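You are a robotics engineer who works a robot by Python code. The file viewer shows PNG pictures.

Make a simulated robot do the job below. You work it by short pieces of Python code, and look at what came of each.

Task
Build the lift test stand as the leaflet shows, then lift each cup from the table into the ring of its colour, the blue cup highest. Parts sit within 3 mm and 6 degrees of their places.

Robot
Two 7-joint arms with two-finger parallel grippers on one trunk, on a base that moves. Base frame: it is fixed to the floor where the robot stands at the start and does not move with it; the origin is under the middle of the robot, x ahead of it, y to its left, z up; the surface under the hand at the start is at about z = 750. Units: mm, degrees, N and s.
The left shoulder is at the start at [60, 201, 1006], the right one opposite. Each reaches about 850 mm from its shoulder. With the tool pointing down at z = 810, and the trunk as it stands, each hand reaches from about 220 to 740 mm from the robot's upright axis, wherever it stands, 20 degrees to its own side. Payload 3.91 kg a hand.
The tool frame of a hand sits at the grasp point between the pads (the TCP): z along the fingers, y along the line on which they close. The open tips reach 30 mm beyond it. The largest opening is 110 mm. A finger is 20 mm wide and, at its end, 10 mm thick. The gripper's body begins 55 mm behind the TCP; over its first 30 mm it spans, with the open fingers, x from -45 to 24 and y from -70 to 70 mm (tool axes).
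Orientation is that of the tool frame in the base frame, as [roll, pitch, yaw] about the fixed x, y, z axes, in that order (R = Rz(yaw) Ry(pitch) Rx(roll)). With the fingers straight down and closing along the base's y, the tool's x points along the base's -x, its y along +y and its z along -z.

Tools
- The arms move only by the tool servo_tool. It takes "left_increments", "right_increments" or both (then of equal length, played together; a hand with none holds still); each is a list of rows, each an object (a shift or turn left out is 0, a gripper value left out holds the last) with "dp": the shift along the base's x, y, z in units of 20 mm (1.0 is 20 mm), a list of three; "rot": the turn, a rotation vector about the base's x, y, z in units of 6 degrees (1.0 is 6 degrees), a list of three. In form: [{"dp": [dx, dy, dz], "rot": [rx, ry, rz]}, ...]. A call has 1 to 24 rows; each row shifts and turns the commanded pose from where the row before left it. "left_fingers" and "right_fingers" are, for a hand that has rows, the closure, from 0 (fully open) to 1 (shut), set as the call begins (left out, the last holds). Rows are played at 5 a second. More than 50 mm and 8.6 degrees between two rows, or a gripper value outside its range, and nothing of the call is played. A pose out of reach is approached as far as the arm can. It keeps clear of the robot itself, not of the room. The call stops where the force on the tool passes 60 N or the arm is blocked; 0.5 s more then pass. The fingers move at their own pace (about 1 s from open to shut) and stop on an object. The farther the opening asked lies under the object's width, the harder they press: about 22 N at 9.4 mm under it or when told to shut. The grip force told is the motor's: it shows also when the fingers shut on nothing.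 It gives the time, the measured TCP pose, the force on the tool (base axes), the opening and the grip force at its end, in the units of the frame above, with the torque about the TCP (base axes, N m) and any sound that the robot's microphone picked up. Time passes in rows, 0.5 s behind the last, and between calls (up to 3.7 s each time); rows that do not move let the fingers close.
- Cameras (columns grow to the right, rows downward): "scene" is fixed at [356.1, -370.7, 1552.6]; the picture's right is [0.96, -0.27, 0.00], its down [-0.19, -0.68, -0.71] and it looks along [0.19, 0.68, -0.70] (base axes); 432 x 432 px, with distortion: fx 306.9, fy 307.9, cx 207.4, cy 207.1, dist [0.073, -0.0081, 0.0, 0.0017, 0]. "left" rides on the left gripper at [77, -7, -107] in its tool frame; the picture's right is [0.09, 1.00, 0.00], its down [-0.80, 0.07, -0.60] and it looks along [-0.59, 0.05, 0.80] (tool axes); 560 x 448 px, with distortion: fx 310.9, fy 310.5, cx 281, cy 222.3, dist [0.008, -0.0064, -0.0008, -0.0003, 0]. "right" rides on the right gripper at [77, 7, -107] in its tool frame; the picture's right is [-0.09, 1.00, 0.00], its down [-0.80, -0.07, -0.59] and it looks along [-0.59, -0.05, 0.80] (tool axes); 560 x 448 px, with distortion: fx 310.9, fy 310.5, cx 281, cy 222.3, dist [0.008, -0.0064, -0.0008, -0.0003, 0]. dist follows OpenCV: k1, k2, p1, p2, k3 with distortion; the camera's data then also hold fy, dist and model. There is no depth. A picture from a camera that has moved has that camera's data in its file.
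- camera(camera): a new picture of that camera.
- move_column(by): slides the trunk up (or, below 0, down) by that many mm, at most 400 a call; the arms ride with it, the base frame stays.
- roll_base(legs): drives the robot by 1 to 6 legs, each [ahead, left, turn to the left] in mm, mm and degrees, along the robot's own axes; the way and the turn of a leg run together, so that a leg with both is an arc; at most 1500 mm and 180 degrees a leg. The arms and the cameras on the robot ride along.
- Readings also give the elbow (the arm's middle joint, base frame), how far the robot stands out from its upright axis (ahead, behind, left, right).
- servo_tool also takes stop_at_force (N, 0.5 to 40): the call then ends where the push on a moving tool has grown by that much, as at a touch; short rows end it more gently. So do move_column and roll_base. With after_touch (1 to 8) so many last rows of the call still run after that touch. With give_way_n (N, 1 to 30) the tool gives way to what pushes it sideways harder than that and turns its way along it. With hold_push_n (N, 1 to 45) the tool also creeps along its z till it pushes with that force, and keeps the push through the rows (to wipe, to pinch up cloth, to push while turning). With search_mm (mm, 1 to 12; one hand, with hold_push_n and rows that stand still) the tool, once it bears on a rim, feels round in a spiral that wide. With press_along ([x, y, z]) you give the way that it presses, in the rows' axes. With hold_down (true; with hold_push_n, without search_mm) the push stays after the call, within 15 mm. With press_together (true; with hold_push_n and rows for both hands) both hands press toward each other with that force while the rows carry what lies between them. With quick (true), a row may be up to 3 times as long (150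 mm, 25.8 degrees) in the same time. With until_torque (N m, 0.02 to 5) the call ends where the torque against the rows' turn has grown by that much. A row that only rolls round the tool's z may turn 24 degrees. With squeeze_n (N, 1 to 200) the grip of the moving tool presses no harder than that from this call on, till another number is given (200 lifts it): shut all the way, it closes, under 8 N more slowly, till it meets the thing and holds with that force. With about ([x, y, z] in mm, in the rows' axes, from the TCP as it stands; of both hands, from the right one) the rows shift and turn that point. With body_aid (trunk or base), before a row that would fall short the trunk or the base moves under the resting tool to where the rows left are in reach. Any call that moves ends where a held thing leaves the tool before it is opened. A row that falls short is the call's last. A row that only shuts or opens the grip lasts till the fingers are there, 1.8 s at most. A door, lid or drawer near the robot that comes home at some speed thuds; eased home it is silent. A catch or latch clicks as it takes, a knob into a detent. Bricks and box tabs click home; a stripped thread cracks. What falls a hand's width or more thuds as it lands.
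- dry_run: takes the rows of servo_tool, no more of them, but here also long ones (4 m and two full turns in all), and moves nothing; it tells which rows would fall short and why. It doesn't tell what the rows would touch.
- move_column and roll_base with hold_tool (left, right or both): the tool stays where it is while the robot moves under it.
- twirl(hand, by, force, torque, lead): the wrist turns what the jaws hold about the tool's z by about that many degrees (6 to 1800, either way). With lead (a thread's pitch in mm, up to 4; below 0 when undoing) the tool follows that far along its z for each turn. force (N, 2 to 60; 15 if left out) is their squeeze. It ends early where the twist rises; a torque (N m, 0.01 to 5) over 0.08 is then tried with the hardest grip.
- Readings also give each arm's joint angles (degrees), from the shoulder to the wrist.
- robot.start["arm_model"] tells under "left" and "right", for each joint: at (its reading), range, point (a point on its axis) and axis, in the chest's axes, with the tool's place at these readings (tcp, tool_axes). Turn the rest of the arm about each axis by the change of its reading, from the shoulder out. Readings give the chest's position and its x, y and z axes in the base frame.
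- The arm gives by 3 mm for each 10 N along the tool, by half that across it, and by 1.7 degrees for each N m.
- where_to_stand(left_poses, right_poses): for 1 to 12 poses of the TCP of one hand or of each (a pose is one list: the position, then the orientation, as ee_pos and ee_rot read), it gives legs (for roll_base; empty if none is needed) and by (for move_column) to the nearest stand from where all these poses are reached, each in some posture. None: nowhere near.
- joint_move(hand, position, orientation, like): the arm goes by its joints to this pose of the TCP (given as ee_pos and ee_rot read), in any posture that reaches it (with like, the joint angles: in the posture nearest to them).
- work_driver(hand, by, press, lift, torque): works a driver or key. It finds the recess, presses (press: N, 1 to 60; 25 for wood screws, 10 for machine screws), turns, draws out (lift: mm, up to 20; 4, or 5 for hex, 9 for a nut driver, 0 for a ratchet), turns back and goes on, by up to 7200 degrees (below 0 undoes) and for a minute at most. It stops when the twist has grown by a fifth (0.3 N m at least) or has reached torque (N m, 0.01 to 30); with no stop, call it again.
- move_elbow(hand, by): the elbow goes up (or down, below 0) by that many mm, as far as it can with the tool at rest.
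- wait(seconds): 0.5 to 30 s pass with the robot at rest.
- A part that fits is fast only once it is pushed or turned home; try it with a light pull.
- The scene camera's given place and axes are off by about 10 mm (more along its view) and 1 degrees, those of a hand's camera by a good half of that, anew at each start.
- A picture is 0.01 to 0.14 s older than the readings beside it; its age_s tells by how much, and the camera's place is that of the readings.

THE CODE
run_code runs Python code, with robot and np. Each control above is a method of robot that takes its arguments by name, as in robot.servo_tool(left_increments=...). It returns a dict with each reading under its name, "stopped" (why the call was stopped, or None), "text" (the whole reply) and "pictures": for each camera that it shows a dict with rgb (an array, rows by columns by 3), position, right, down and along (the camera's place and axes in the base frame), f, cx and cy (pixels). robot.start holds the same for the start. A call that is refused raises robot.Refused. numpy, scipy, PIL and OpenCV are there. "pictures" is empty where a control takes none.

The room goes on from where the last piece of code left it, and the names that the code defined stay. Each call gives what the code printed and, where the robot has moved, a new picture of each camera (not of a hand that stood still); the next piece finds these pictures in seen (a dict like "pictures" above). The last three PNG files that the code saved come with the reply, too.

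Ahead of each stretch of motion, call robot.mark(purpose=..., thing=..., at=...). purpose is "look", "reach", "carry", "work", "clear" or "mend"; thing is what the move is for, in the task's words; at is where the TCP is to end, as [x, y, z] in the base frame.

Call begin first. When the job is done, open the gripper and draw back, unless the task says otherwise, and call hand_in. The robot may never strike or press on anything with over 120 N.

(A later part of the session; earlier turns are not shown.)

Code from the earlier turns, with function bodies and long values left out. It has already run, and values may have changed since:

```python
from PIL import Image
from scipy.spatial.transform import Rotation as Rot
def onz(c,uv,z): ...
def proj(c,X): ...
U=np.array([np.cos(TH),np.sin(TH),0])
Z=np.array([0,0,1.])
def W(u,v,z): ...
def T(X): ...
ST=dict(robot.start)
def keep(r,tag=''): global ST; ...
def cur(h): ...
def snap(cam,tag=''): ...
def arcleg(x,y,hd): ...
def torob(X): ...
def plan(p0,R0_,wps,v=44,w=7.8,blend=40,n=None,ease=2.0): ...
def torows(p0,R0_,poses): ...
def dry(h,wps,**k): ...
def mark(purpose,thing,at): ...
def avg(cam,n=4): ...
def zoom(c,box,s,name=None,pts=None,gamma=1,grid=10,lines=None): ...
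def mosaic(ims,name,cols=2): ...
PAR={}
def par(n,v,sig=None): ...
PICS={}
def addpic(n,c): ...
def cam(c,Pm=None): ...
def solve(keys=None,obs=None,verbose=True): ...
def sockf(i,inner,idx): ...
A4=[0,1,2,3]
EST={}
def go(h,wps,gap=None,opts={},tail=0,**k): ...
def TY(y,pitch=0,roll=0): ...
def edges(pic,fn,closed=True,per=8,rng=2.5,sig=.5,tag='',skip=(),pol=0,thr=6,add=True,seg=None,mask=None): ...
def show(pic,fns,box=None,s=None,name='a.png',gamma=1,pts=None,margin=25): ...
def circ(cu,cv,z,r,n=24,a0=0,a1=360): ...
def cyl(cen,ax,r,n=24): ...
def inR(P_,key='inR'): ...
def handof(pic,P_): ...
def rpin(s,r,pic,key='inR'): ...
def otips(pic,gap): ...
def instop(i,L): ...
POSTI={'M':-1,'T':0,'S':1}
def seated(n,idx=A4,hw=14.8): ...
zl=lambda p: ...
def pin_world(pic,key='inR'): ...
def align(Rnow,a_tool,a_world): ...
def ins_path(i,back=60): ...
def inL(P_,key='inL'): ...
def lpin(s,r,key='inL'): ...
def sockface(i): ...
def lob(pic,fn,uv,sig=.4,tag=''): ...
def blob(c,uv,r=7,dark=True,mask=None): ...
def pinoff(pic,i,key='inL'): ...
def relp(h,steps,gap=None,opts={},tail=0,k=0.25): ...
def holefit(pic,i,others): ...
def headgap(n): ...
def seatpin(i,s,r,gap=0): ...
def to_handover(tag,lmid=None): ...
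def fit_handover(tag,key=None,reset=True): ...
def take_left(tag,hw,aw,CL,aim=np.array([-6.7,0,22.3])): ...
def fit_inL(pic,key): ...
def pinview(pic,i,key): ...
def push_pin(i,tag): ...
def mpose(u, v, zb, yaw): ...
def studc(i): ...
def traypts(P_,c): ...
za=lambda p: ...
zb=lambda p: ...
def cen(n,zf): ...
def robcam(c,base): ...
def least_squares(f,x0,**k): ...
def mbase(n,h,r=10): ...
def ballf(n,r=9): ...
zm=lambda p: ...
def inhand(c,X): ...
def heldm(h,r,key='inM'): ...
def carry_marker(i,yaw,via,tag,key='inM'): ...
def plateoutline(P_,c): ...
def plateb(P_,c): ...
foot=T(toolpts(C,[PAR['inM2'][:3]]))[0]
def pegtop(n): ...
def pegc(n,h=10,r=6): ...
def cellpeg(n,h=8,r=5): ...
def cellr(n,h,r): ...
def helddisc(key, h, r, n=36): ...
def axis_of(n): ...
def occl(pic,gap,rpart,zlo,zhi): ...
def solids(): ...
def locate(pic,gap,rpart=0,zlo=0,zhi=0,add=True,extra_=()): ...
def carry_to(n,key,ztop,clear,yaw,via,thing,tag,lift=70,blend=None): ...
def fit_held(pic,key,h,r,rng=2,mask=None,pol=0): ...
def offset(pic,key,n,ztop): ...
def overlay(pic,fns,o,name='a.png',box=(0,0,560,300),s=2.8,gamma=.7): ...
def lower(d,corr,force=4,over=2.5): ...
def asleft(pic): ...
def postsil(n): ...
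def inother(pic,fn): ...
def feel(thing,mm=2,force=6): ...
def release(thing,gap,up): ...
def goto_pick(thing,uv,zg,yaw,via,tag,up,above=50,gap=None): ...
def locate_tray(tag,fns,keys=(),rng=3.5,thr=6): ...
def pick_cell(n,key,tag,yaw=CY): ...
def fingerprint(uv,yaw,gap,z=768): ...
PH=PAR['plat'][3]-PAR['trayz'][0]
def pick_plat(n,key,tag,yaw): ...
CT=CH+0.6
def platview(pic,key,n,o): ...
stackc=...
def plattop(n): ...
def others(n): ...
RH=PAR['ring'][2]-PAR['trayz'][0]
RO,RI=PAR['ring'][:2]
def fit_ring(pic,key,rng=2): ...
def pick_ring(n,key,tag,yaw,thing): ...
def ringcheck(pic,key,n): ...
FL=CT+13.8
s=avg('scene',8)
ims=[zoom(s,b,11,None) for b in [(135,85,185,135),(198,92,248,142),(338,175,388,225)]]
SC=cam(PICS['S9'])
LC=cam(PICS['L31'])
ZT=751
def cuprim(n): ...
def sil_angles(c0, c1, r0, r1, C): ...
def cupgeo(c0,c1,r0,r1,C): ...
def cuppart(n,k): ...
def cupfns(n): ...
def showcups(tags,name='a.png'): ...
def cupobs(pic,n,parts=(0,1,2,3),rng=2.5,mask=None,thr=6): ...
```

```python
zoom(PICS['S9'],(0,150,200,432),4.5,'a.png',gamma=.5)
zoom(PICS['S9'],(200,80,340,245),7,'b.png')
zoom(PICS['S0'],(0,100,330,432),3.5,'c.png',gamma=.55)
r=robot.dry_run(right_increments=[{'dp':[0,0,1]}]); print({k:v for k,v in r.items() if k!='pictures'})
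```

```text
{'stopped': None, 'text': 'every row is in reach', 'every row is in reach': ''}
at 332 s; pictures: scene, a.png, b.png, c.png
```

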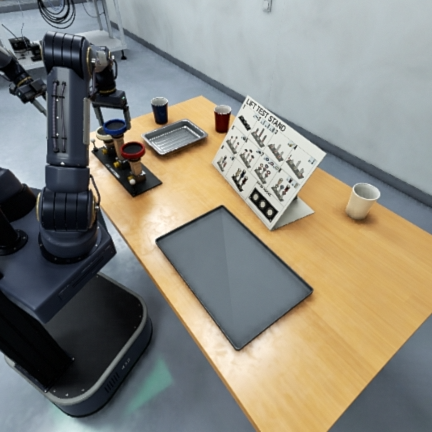

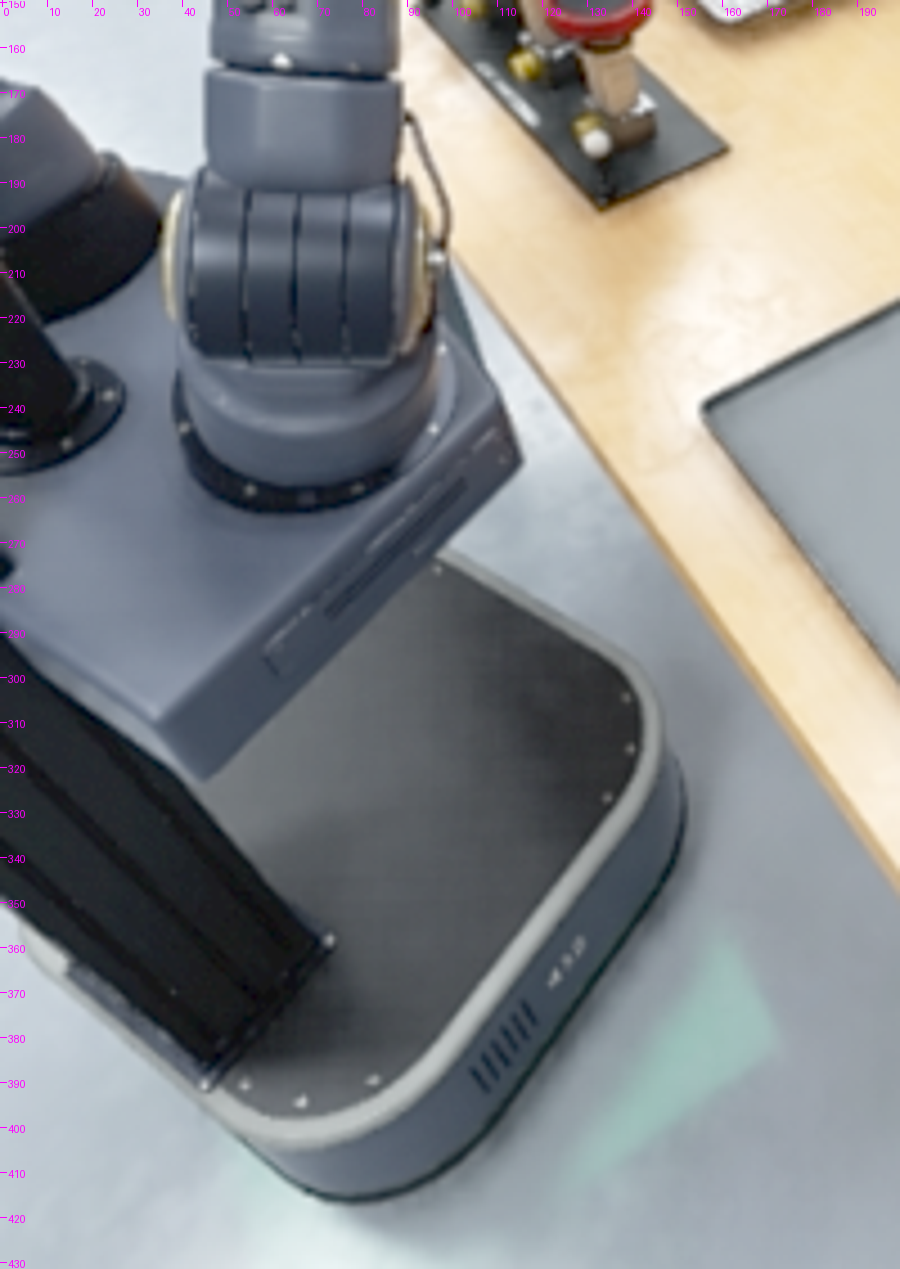

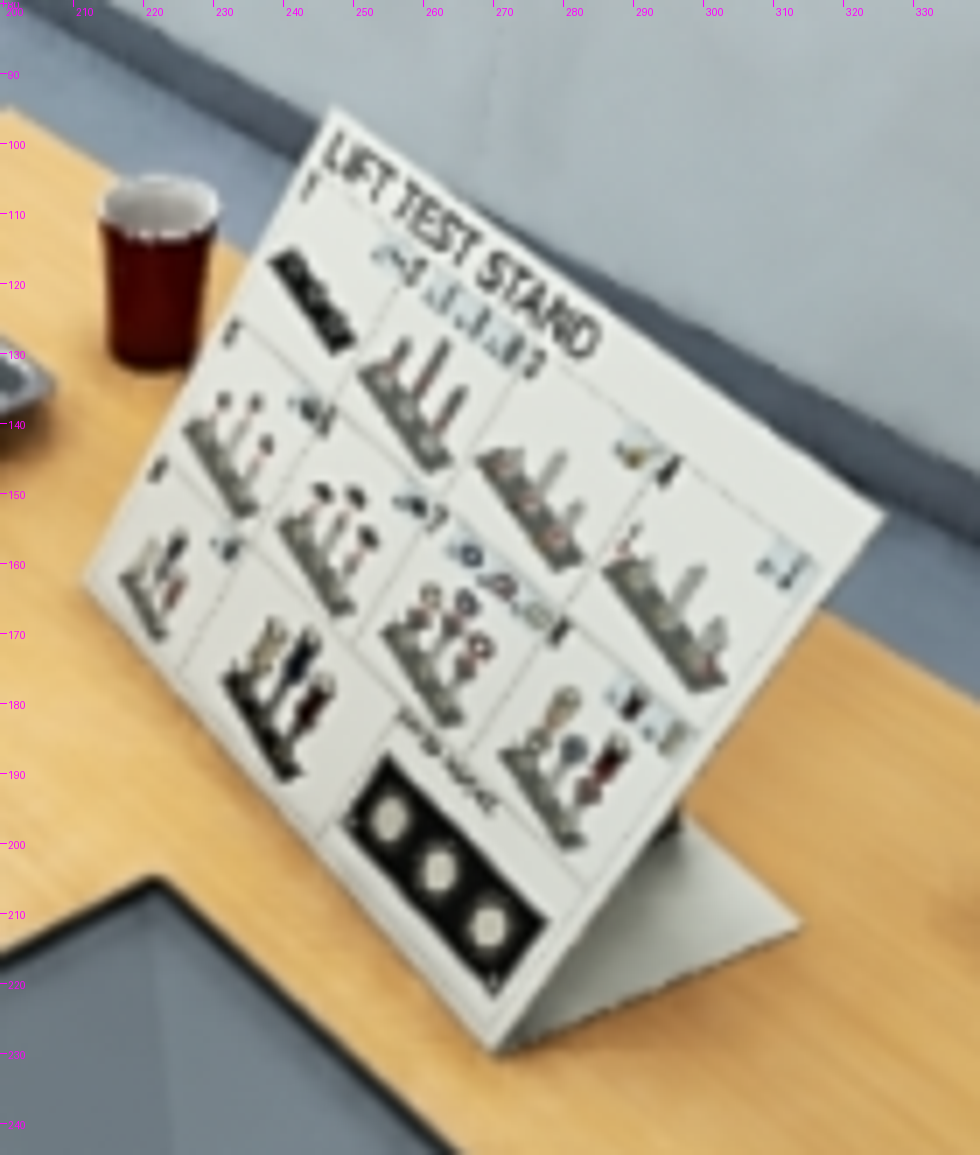

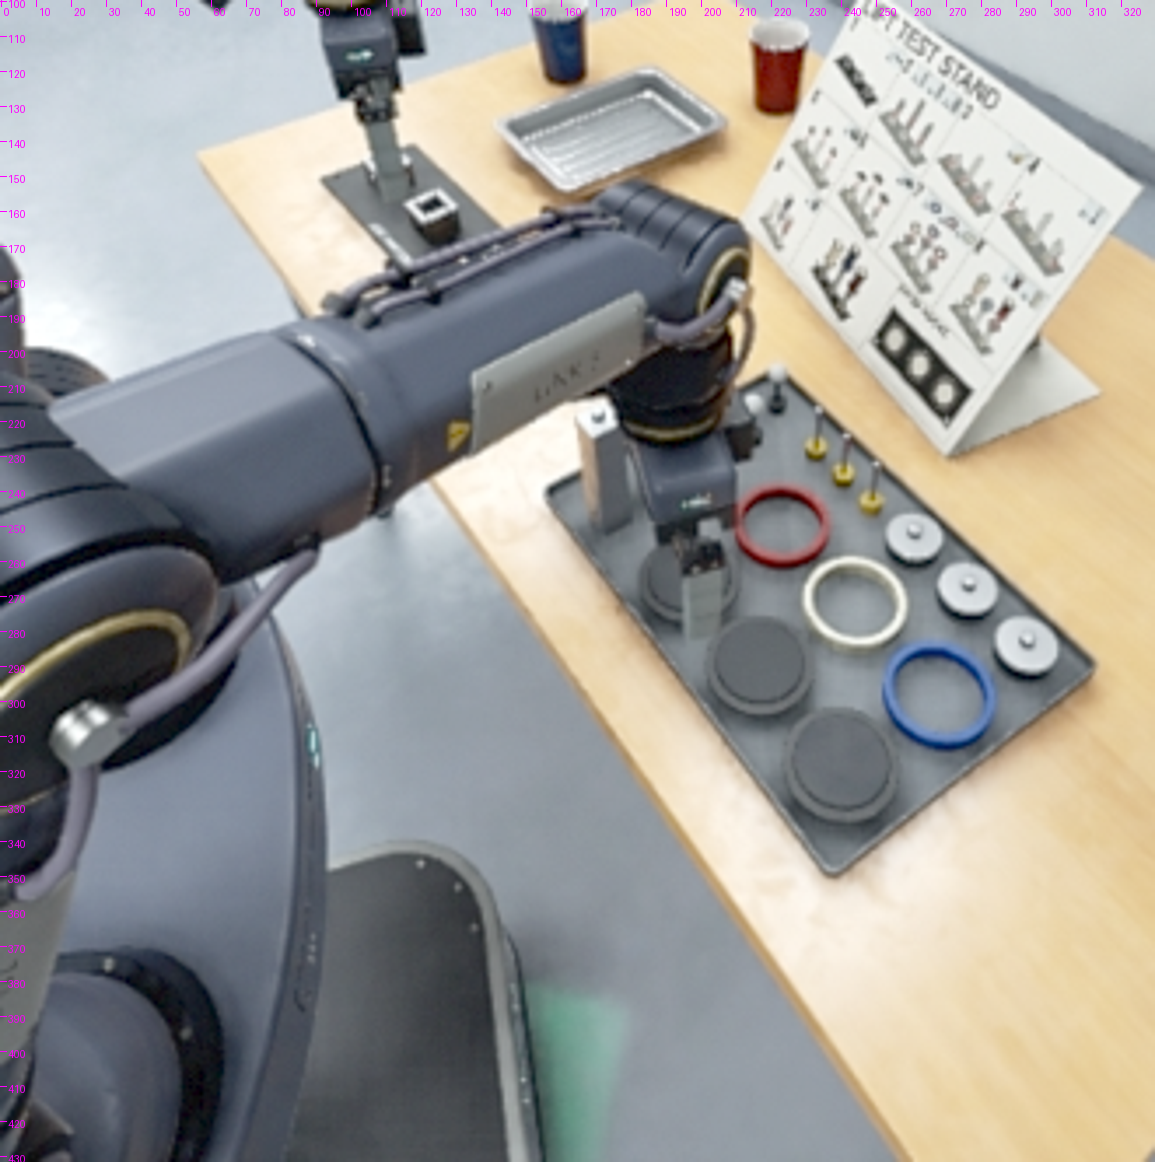

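```python
SC=cam(PICS['S9'])
bl,br,ft=onz(SC,np.array([(211.3,162),(270,229.7),(314,211.5)]),752)
print(T(bl),T(br),T(ft))
e=(br-bl)/np.linalg.norm(br-bl); nb=np.cross(Z,e); nb*=np.sign(nb@U)
f=lambda x: (proj(SC,np.array([bl+nb*x[0]+Z*x[1],br+nb*x[0]+Z*x[1]]))-np.array([(246.8,94.5),(326,153)])).ravel()
x=least_squares(f,[100,270]); print(x.x,x.fun); tl=bl+nb*x.x[0]+Z*x.x[1]; tr=br+nb*x.x[0]+Z*x.x[1]; print(T(tl),T(tr))
LEAF=np.array([bl,br,tr,tl])
print('leg',T(onz(LC,np.array([(135.5,84.5)]),0)[0]))
print('tray',[T(p).round(0) for p in onz(SC,np.array([(141,134.5),(184,118.5),(207,134),(162,154.5)]),785)])
print('table',[T(p).round(0) for p in onz(SC,np.array([(56,143),(201,95),(431,230),(258,431),(337,425),(431,310)]),751)])
# slab corners
for a,b in (((110,238),(115.3,252)),((35,309),(45,322.5))):
    for z in (835,850): print(z,torob(onz(SC,np.array([a],float),z)[0]).round(0),[torob(onz(SC,np.array([b],float),zz_)[0]).round(0) for zz_ in(740,760,780)])
ims=[zoom(PICS[k],(0,0,560,448),1.4,None,gamma=.7,grid=50) for k in('L0','L1','L31','R0') if k in PICS]; mosaic(ims,'a.png')
print([k for k in PICS if k[0]=='R'][:12])
```

```text
[855.2  356.39 752.  ] [784.2  -61.21 752.  ] [969.07 -92.7  752.  ]
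[147.76 260.14] [ 0.19 -0.04 -0.17 -0.01]
[1000.86  331.62 1012.14] [ 929.87  -85.98 1012.14]
leg [ 421.1  -476.56    0.  ]
tray [array([697., 672., 785.]), array([932., 676., 785.]), array([939., 499., 785.]), array([694., 485., 785.])]
table [array([381., 880., 751.]), array([1186.,  886.,  751.]), array([1202., -370.,  751.]), array([ 374., -430.,  751.]), array([ 513., -518.,  751.]), array([ 922., -507.,  751.])]
835 [ 124. -224.  835.] [array([ 138., -206.,  740.]), array([ 129., -220.,  760.]), array([ 120., -234.,  780.])]
850 [ 117. -235.  850.] [array([ 138., -206.,  740.]), array([ 129., -220.,  760.]), array([ 120., -234.,  780.])]
835 [-125. -227.  835.] [array([-123., -209.,  740.]), array([-126., -222.,  760.]), array([-128., -236.,  780.])]
850 [-127. -238.  850.] [array([-123., -209.,  740.]), array([-126., -222.,  760.]), array([-128., -236.,  780.])]
['R0', 'R1', 'R2', 'R4', 'R5', 'R6', 'R7', 'R8', 'R9', 'R10', 'R11', 'R12']
at 332 s; pictures: a.png
```

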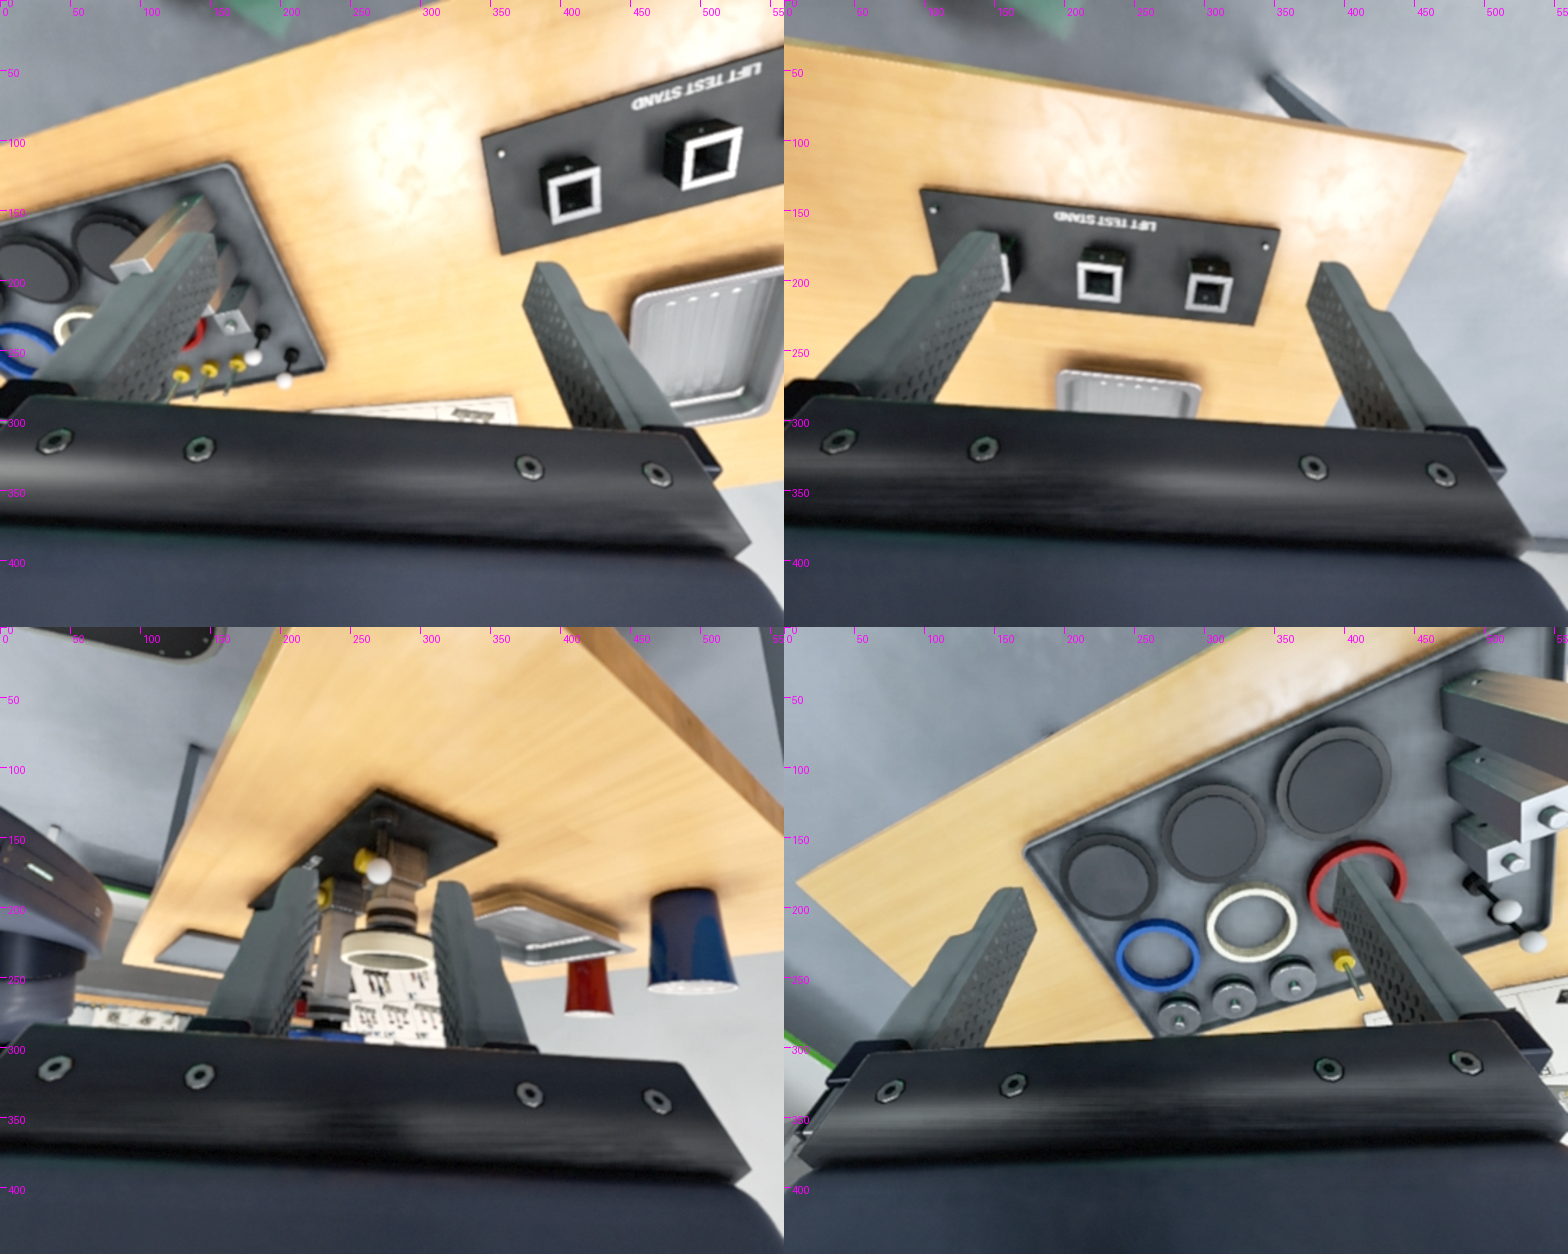

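```python
def B(u,v,hd): p=W(u,v,0); return (p[0],p[1],20.7+hd)
BA=B(240,-90,22.1); BF=B(229,530,-20); RISE=100
def xform(b0,b1):
    # pose fixed to the robot at b0 -> where it is with the robot at b1
    Rz=Rot.from_euler('z',b1[2]-b0[2],degrees=True).as_matrix()
    return lambda p,R:(Rz@(p-[b0[0],b0[1],0])+[b1[0],b1[1],0],Rz@R)
def emul(h,stages,rise):
    now=ST['robot x, y, heading']; P=[]
    for b,wps in stages:
        f=xform(b,now); P+=[f(p-Z*rise,R) for p,R in wps]
    p,R=EST[h]; rows=torows(p,R,P); r=robot.dry_run(**{h+'_increments':rows}); print(h,len(rows),r['text'][:900])
CUPD=18; ZG=ZT+105-CUPD; PC=33
def seat(n): a=axis_of(n); return np.array([a[0],a[1],a[2]+CT+PH])
print([seat(n) for n in 'STM'])
uW,uR,uB=PAR['uW'],PAR['uR'],PAR['uB']
RW=TY(22,PC); gW=W(*uW,ZG); HC=105-CUPD
sS,sM,sT=[W(*seat(n))+Z*HC for n in 'SMT']
carryA=xform(BF,BA)(W(520,330,1075),TY(35,PC)); print(T(carryA[0]))
emul('right',[(BA,[(W(800,-235,1020),TY(25,25)),(gW-85*RW[:,2],RW),(gW,RW),(gW+W(-30,-12,50),RW),(W(800,-235,1030),TY(35,PC)),carryA]),
  (BF,[(W(535,540,1075),TY(45,PC)),(sS+Z*110,TY(50,PC)),(sS+Z*22,TY(50,PC)),(sS,TY(50,PC)),(sS-80*TY(50,PC)[:,2],TY(50,PC)),(W(480,450,1090),TY(30,20)),(W(480,200,1050),TY(0,0))])],RISE)
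RR=TY(-18,PC); gR=W(*uR,ZG); gB=W(*uB,ZG)
for yM in(-60,-85):
  emul('left',[(BF,[(gR-85*RR[:,2],RR),(gR,RR),(gR+W(-30,10,60),RR),(W(750,480,1030),TY((yM-18)/2,PC)),(sM+Z*45,TY(yM,PC)),(sM,TY(yM,PC)),(sM-80*TY(yM,PC)[:,2],TY(yM,PC)),(W(720,680,1070),TY(-40,15)),(gB+Z*85,TY(-20)),(gB,TY(-20)),(gB+Z*120,TY(-20)),(W(680,600,1075),TY(-35)),(sT+Z*40,TY(-40)),(sT,TY(-40)),(sT+Z*90,TY(-40))])],RISE)
```

```text
[array([545.19, 656.75, 858.22]), array([547.36, 541.8 , 938.12]), array([550.22, 426.71, 897.76])]
[ 590.   -43.3 1075. ]
right 13 every row is in reach
left 15 every row is in reach
left 15 every row is in reach
at 332 s; pictures: scene
```

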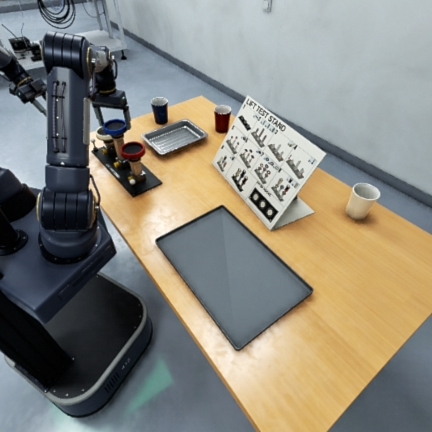

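```python
mark('clear','blue ring',cur('right')[0]+Z*RISE)
r=keep(robot.move_column(by=RISE)); print(r['text'][:1500])
for h in('left','right'): EST[h]=cur(h)
addpic('R73',snap('right')); addpic('L32',snap('left')); addpic('S10',snap('scene'))
def foot(b,z=0):
    pts=[]
    for cx,cy,a0 in((150,170,0),(-187,170,90),(-187,-170,180),(150,-170,270)):
        for a in np.radians(np.linspace(a0,a0+90,5)): pts.append([cx+100*np.cos(a),cy+100*np.sin(a),z])
    return np.array(pts)@Rot.from_euler('z',b[2],degrees=True).as_matrix().T+[b[0],b[1],0]
def slab(b,z): return np.array([(128,224,z),(170,120,z),(185,0,z),(170,-120,z),(128,-224,z),(-125,-224,z),(-125,224,z)],float)@Rot.from_euler('z',b[2],degrees=True).as_matrix().T+[b[0],b[1],0]
now=ST['robot x, y, heading']
show('S10',[foot(now,20),foot(BA,20),slab(now,935),slab(now,850)],box=(0,0,432,432),s=2.5,gamma=.6);
```

```text
Traceback (most recent call last):
  File "code106", line 1, in <module>
    mark('clear','blue ring',cur('right')[0]+Z*RISE)
                             ~~~^^^^^^^^^
  File "code6", line 9, in cur
    def cur(h): return np.array(ST[h+'_ee_pos'],float),RR(ST[h+'_ee_rot'])
                                                       ~~^^^^^^^^^^^^^^^^^
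TypeError: 'numpy.ndarray' object is not callable
at 332 s; pictures: none, as the robot has not moved
```

```python
RRed=RR
RR=lambda e: Rot.from_euler('xyz',e,degrees=True).as_matrix()
import types,dis
mine=set('B e f x bl br ft tl tr nb RW PC HC ZT ZG BA BF LC seat uW uR uB s now gW gR gB sS sM sT RISE CUPD LEAF CO emul xform carryA yM r_ ims yaw uv ok wps rows cuprim cupgeo cupfns cupobs cuppart showcups sil_angles foot slab'.split())
def globs(co):
    o={i.argval for i in dis.get_instructions(co) if i.opname=='LOAD_GLOBAL'}
    for c in co.co_consts:
        if isinstance(c,types.CodeType): o|=globs(c)
    return o
for k,v in list(globals().items()):
    if isinstance(v,types.FunctionType) and v.__code__.co_filename.startswith('code'):
        c=globs(v.__code__)&mine
        if c: print(k,v.__code__.co_filename,c)
print(cur('right'), EST['right'])
```

```text
f code104 {'nb', 'br', 'bl'}
cuprim code101 {'ZT'}
cupgeo code101 {'sil_angles'}
cuppart code101 {'cupgeo', 'ZT'}
cupfns code101 {'cuppart', 'cuprim'}
showcups code101 {'cupfns'}
cupobs code102 {'cupfns'}
emul code105 {'xform'}
(array([319.3, 700.8, 968.5]), array([[-0.49, -0.87, -0.  ],
       [-0.87,  0.49, -0.  ],
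       [ 0.  , -0.  , -1.  ]])) (array([319.3, 700.8, 968.5]), array([[-0.49, -0.87, -0.  ],
       [-0.87,  0.49, -0.  ],
       [ 0.  , -0.  , -1.  ]]))
at 332 s; pictures: none, as the robot has not moved
```

```python
mark('clear','blue ring',cur('right')[0]+Z*RISE)
r=keep(robot.move_column(by=RISE)); print(r['text'][:1500])
for h in('left','right'): EST[h]=cur(h)
addpic('R73',snap('right')); addpic('L32',snap('left')); addpic('S10',snap('scene'))
def basefoot(b,z=0):
    pts=[]
    for cx,cy,a0 in((150,170,0),(-187,170,90),(-187,-170,180),(150,-170,270)):
        for a in np.radians(np.linspace(a0,a0+90,5)): pts.append([cx+100*np.cos(a),cy+100*np.sin(a),z])
    return np.array(pts)@Rot.from_euler('z',b[2],degrees=True).as_matrix().T+[b[0],b[1],0]
def slab(b,z): return np.array([(128,224,z),(170,120,z),(185,0,z),(170,-120,z),(128,-224,z),(-125,-224,z),(-125,224,z)],float)@Rot.from_euler('z',b[2],degrees=True).as_matrix().T+[b[0],b[1],0]
now=ST['robot x, y, heading']
show('S10',[basefoot(now,20),basefoot(BA,20),slab(now,935),slab(now,850)],box=(0,0,432,432),s=2.5,gamma=.6);
```

```text
time_s: 333.9
left_ee_pos: [69.6, 955.3, 1016.6]
left_ee_rot: [-178.7, 39.1, 141.6]
left_force: [1.2, 0.1, -0.6]
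left_moment: [-0.02, 0.04, 0.04]
left_finger_gap: 40.3
left_grasp_force: 0.1
left_joint angles: [12.4, 39.6, -41.1, 74.0, 40.3, 88.3, -137.7]
left_elbow: [-28.2, 762.2, 1333.9]
right_ee_pos: [321.1, 700.7, 1067.6]
right_ee_rot: [-179.9, -0.2, -119.2]
right_force: [-0.8, -0.6, -0.5]
right_moment: [-0.01, -0.01, 0.02]
right_finger_gap: 95.0
right_grasp_force: 0.0
right_joint angles: [-41.5, 46.7, -10.9, 74.9, -9.4, 70.4, 19.1]
right_elbow: [266.0, 407.7, 1378.7]
trunk travel left (down, up): [-550.0, 40.0]
robot x, y, heading: [7.3, 337.1, 42.8]
stands out: [534.0, 287.0, 600.0, 297.0]
chest position: [3.2, 339.4, 1105.6]
chest axes: [[0.734, 0.6792, -0.0023], [-0.6792, 0.734, -0.0013], [0.0008, 0.0025, 1.0]]
at 334 s; pictures: scene, right, left, a.png
```

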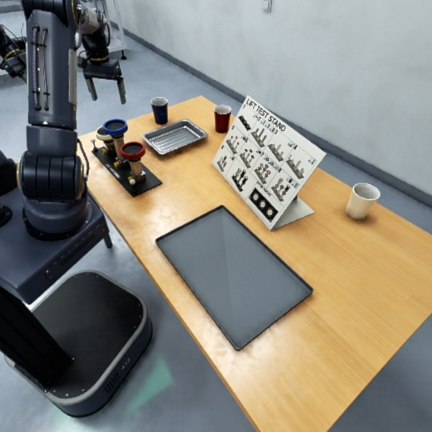

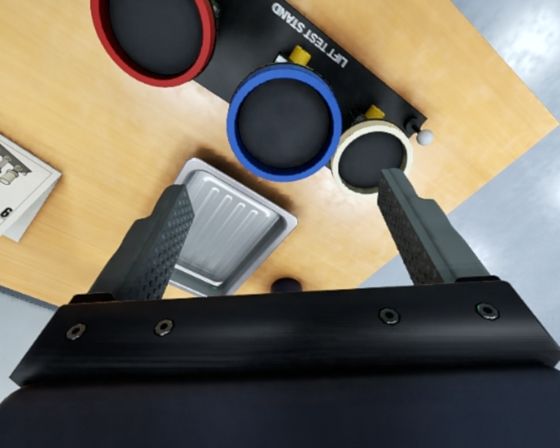

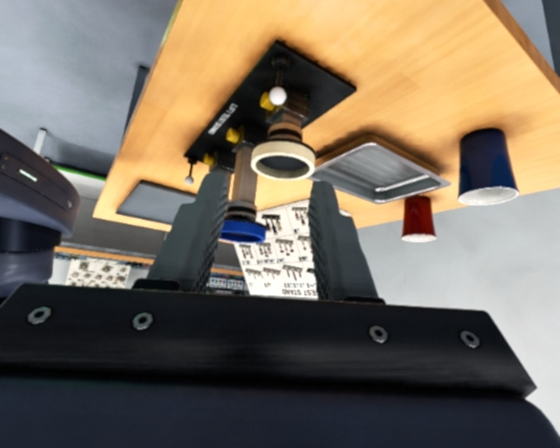

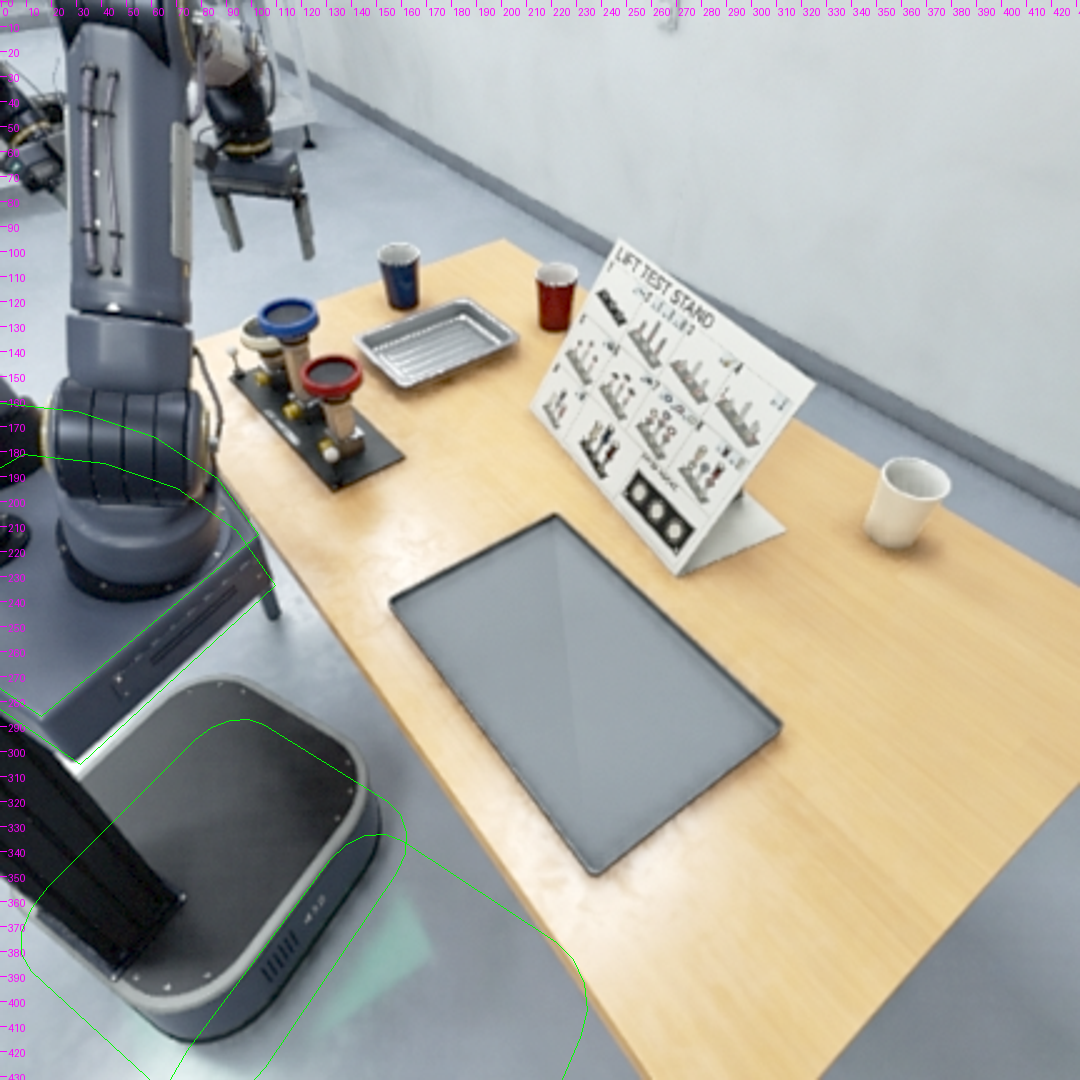

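```python
mark('reach','white cup',gW)
leg=arcleg(*BA); print(leg)
r=keep(robot.roll_base(legs=[leg])); print(r['text'][:1500])
for h in('left','right'): EST[h]=cur(h); print(h,T(cur(h)[0]))
addpic('R74',snap('right')); addpic('L33',snap('left')); addpic('S11',snap('scene'))
print(BA)
```

```text
[-45.889203950730135, -416.06181573472367, 0.0]
time_s: 336.6
left_ee_pos: [319.3, 618.5, 1016.6]
left_ee_rot: [-178.5, 39.2, 141.7]
left_force: [0.0, 0.0, -0.2]
left_moment: [-0.03, -0.02, 0.0]
left_finger_gap: 40.3
left_grasp_force: 0.0
left_joint angles: [12.4, 39.6, -41.1, 73.9, 40.3, 88.4, -137.7]
left_elbow: [224.2, 425.9, 1333.6]
right_ee_pos: [569.6, 363.2, 1068.4]
right_ee_rot: [-179.8, -0.2, -119.2]
right_force: [0.3, -0.2, 0.9]
right_moment: [-0.04, -0.07, 0.01]
right_finger_gap: 95.0
right_grasp_force: 0.1
right_joint angles: [-41.5, 46.6, -10.9, 74.9, -9.4, 70.5, 19.1]
right_elbow: [516.6, 70.8, 1380.1]
trunk travel left (down, up): [-549.0, 41.0]
robot x, y, heading: [251.6, 0.2, 42.8]
stands out: [533.0, 287.0, 601.0, 297.0]
chest position: [252.3, 4.2, 1103.8]
chest axes: [[0.7338, 0.6794, -0.0023], [-0.6794, 0.7338, -0.0019], [0.0004, 0.003, 1.0]]
left [ 517.31  465.71 1016.6 ]
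right [ 661.21  138.41 1068.4 ]
(np.float64(256.3193033393013), np.float64(0.6439997323336399), 42.8)
at 337 s; pictures: scene, right, left
```

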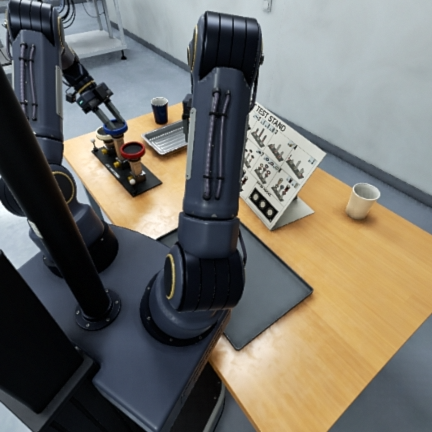

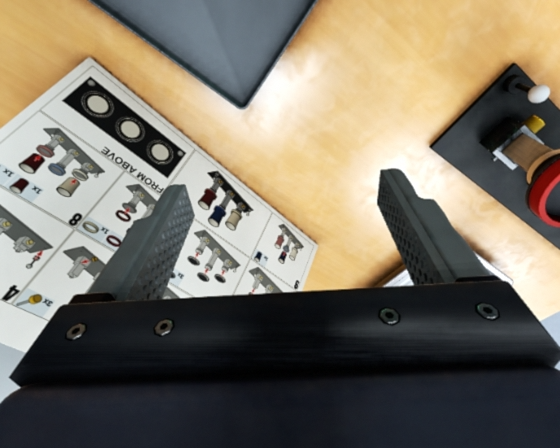

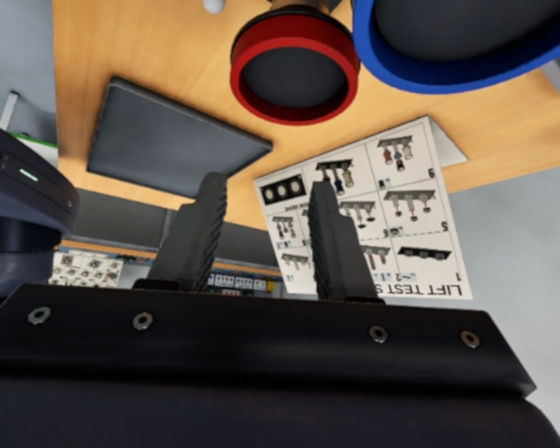

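```python
rings=[stackc(n,FL+RH,r_) for n in 'STM' for r_ in(RO,RI)]
a=show('R74',[LEAF,rings[4],rings[5],sockf(POSTI['M'],0,A4)],box=(0,0,560,380),s=1.6,name=None); b=show('L33',[LEAF]+rings[2:],box=(0,0,560,380),s=1.6,name=None); mosaic([a,b],'a.png')
im=zoom(avg('right',4),(0,40,330,310),4,None,grid=0).rotate(145,Image.BICUBIC,expand=True); im.save('b.png')
preW=gW-85*RW[:,2]
wpsW=[(W(790,-235,1030),TY(28,22)),(preW,RW)]
dry('right',wpsW+[(gW,RW)],blend=[120,10])
```

```text
19 rows
every row is in reach
at 337 s; pictures: scene, a.png, b.png
```

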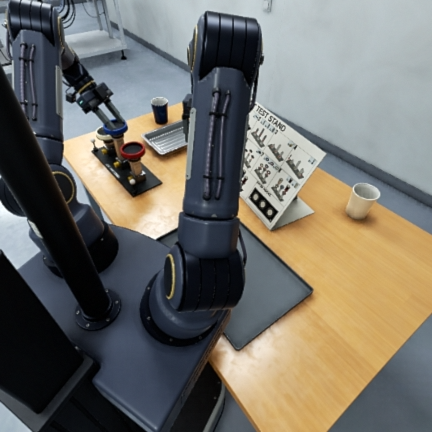

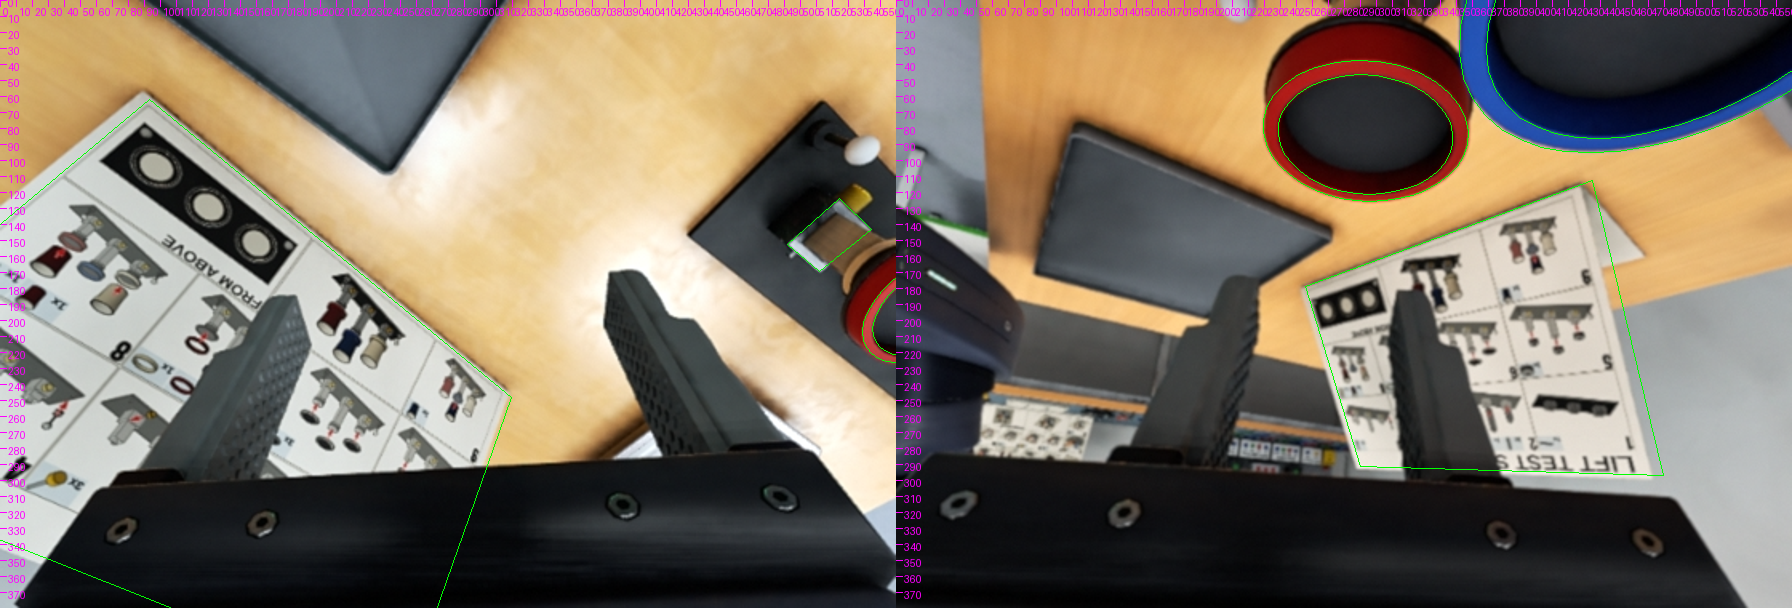

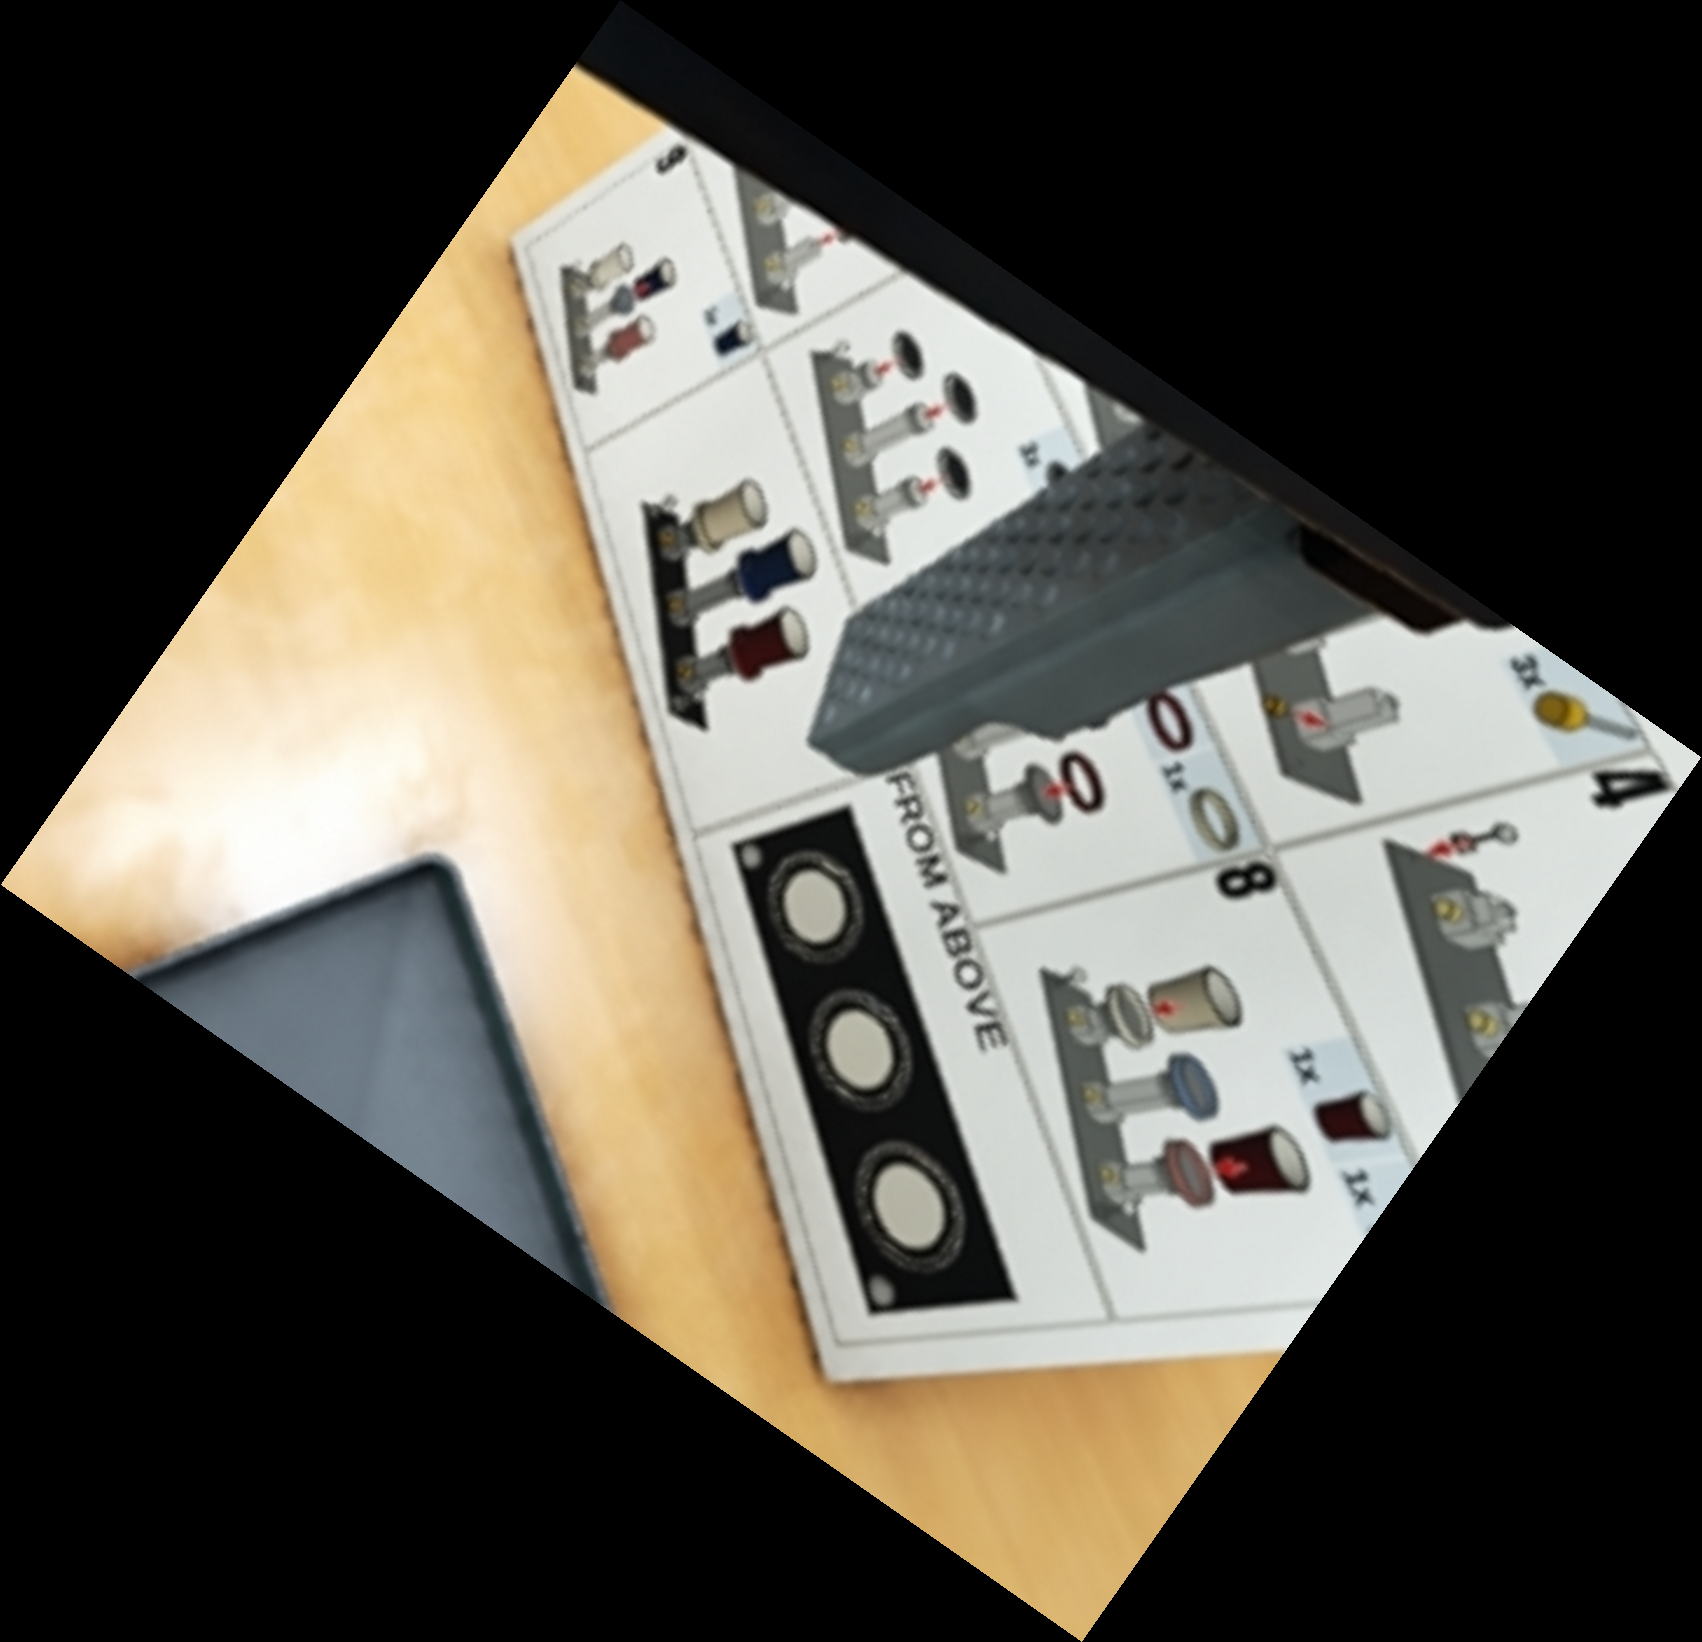

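```python
from scipy.spatial import cKDTree
def handcloud(gap=110):
    P=[[x,s*y,z] for s in(-1,1) for x in(-10,10) for y,z in((gap/2,30),(gap/2+10,30),(gap/2+14,0),(gap/2+20,-30),(gap/2+20,-55))]
    P+=[[x,y,z] for x in(-45,-10,24) for y in(-70,-35,0,35,70) for z in(-55,-85,-115)]
    P+=[[60*np.cos(a),60*np.sin(a),z] for a in np.linspace(0,6.28,12) for z in(-140,-170,-205,-250)]
    P+=[[77+a,b,-107+c] for a in(-20,25) for b in(-30,30) for c in(-25,15)]
    return np.array(P,float)
L2=LEAF+np.array([W(0,0,0),W(0,-12,0),W(0,-12,5),W(0,0,5)])
leafpts=np.array([(L2[0]*(1-a)+L2[1]*a)*(1-b)+(L2[3]*(1-a)+L2[2]*a)*b for a in np.linspace(0,1,50) for b in np.linspace(0,1,35)])
def cupcloud(c,z0): return np.vstack([circ(c[0],c[1],z0+z,30.2+9.3*z/105,24) for z in np.linspace(0,105,12)])
def clearance(h,wps,pts,gap=110,held=None,start=None,**k):
    p,R=start or EST[h]; tree=cKDTree(pts); H=handcloud(gap) if held is None else np.vstack([handcloud(gap),held])
    return np.array([tree.query(q+H@Q.T)[0].min() for q,Q in plan(p,R,wps,**k)]).round(0)
c=clearance('right',wpsW,leafpts,blend=120); print(c)
if c.min()>30:
    mark('reach','white cup',gW)
    go('right',wpsW,gap=106,blend=120)
    addpic('R75',avg('right',3)); print(T(np.array(ST['right_elbow'])))
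    showcups([('R75','uW')])
```

```text
[222. 208. 188. 169. 150. 135. 132. 140. 139. 115.  87.  63.  55.  43.  55.  59.  61.]
t 341.2 right T [1033.1  -196.03  909.8 ] meas-est [-1.03  0.83  0.51] [0.16 0.06 0.21] F(uvz) [-0.3   0.33 -0.7 ] M [-0.   -0.01 -0.02] gap 105.8 grip 0.1 q [16.1, 56.3, -8.6, 60.6, 3.7, 25.7, -27.2]
[ 665.72 -281.38 1256.2 ]
at 341 s; pictures: scene, right, a.png
```

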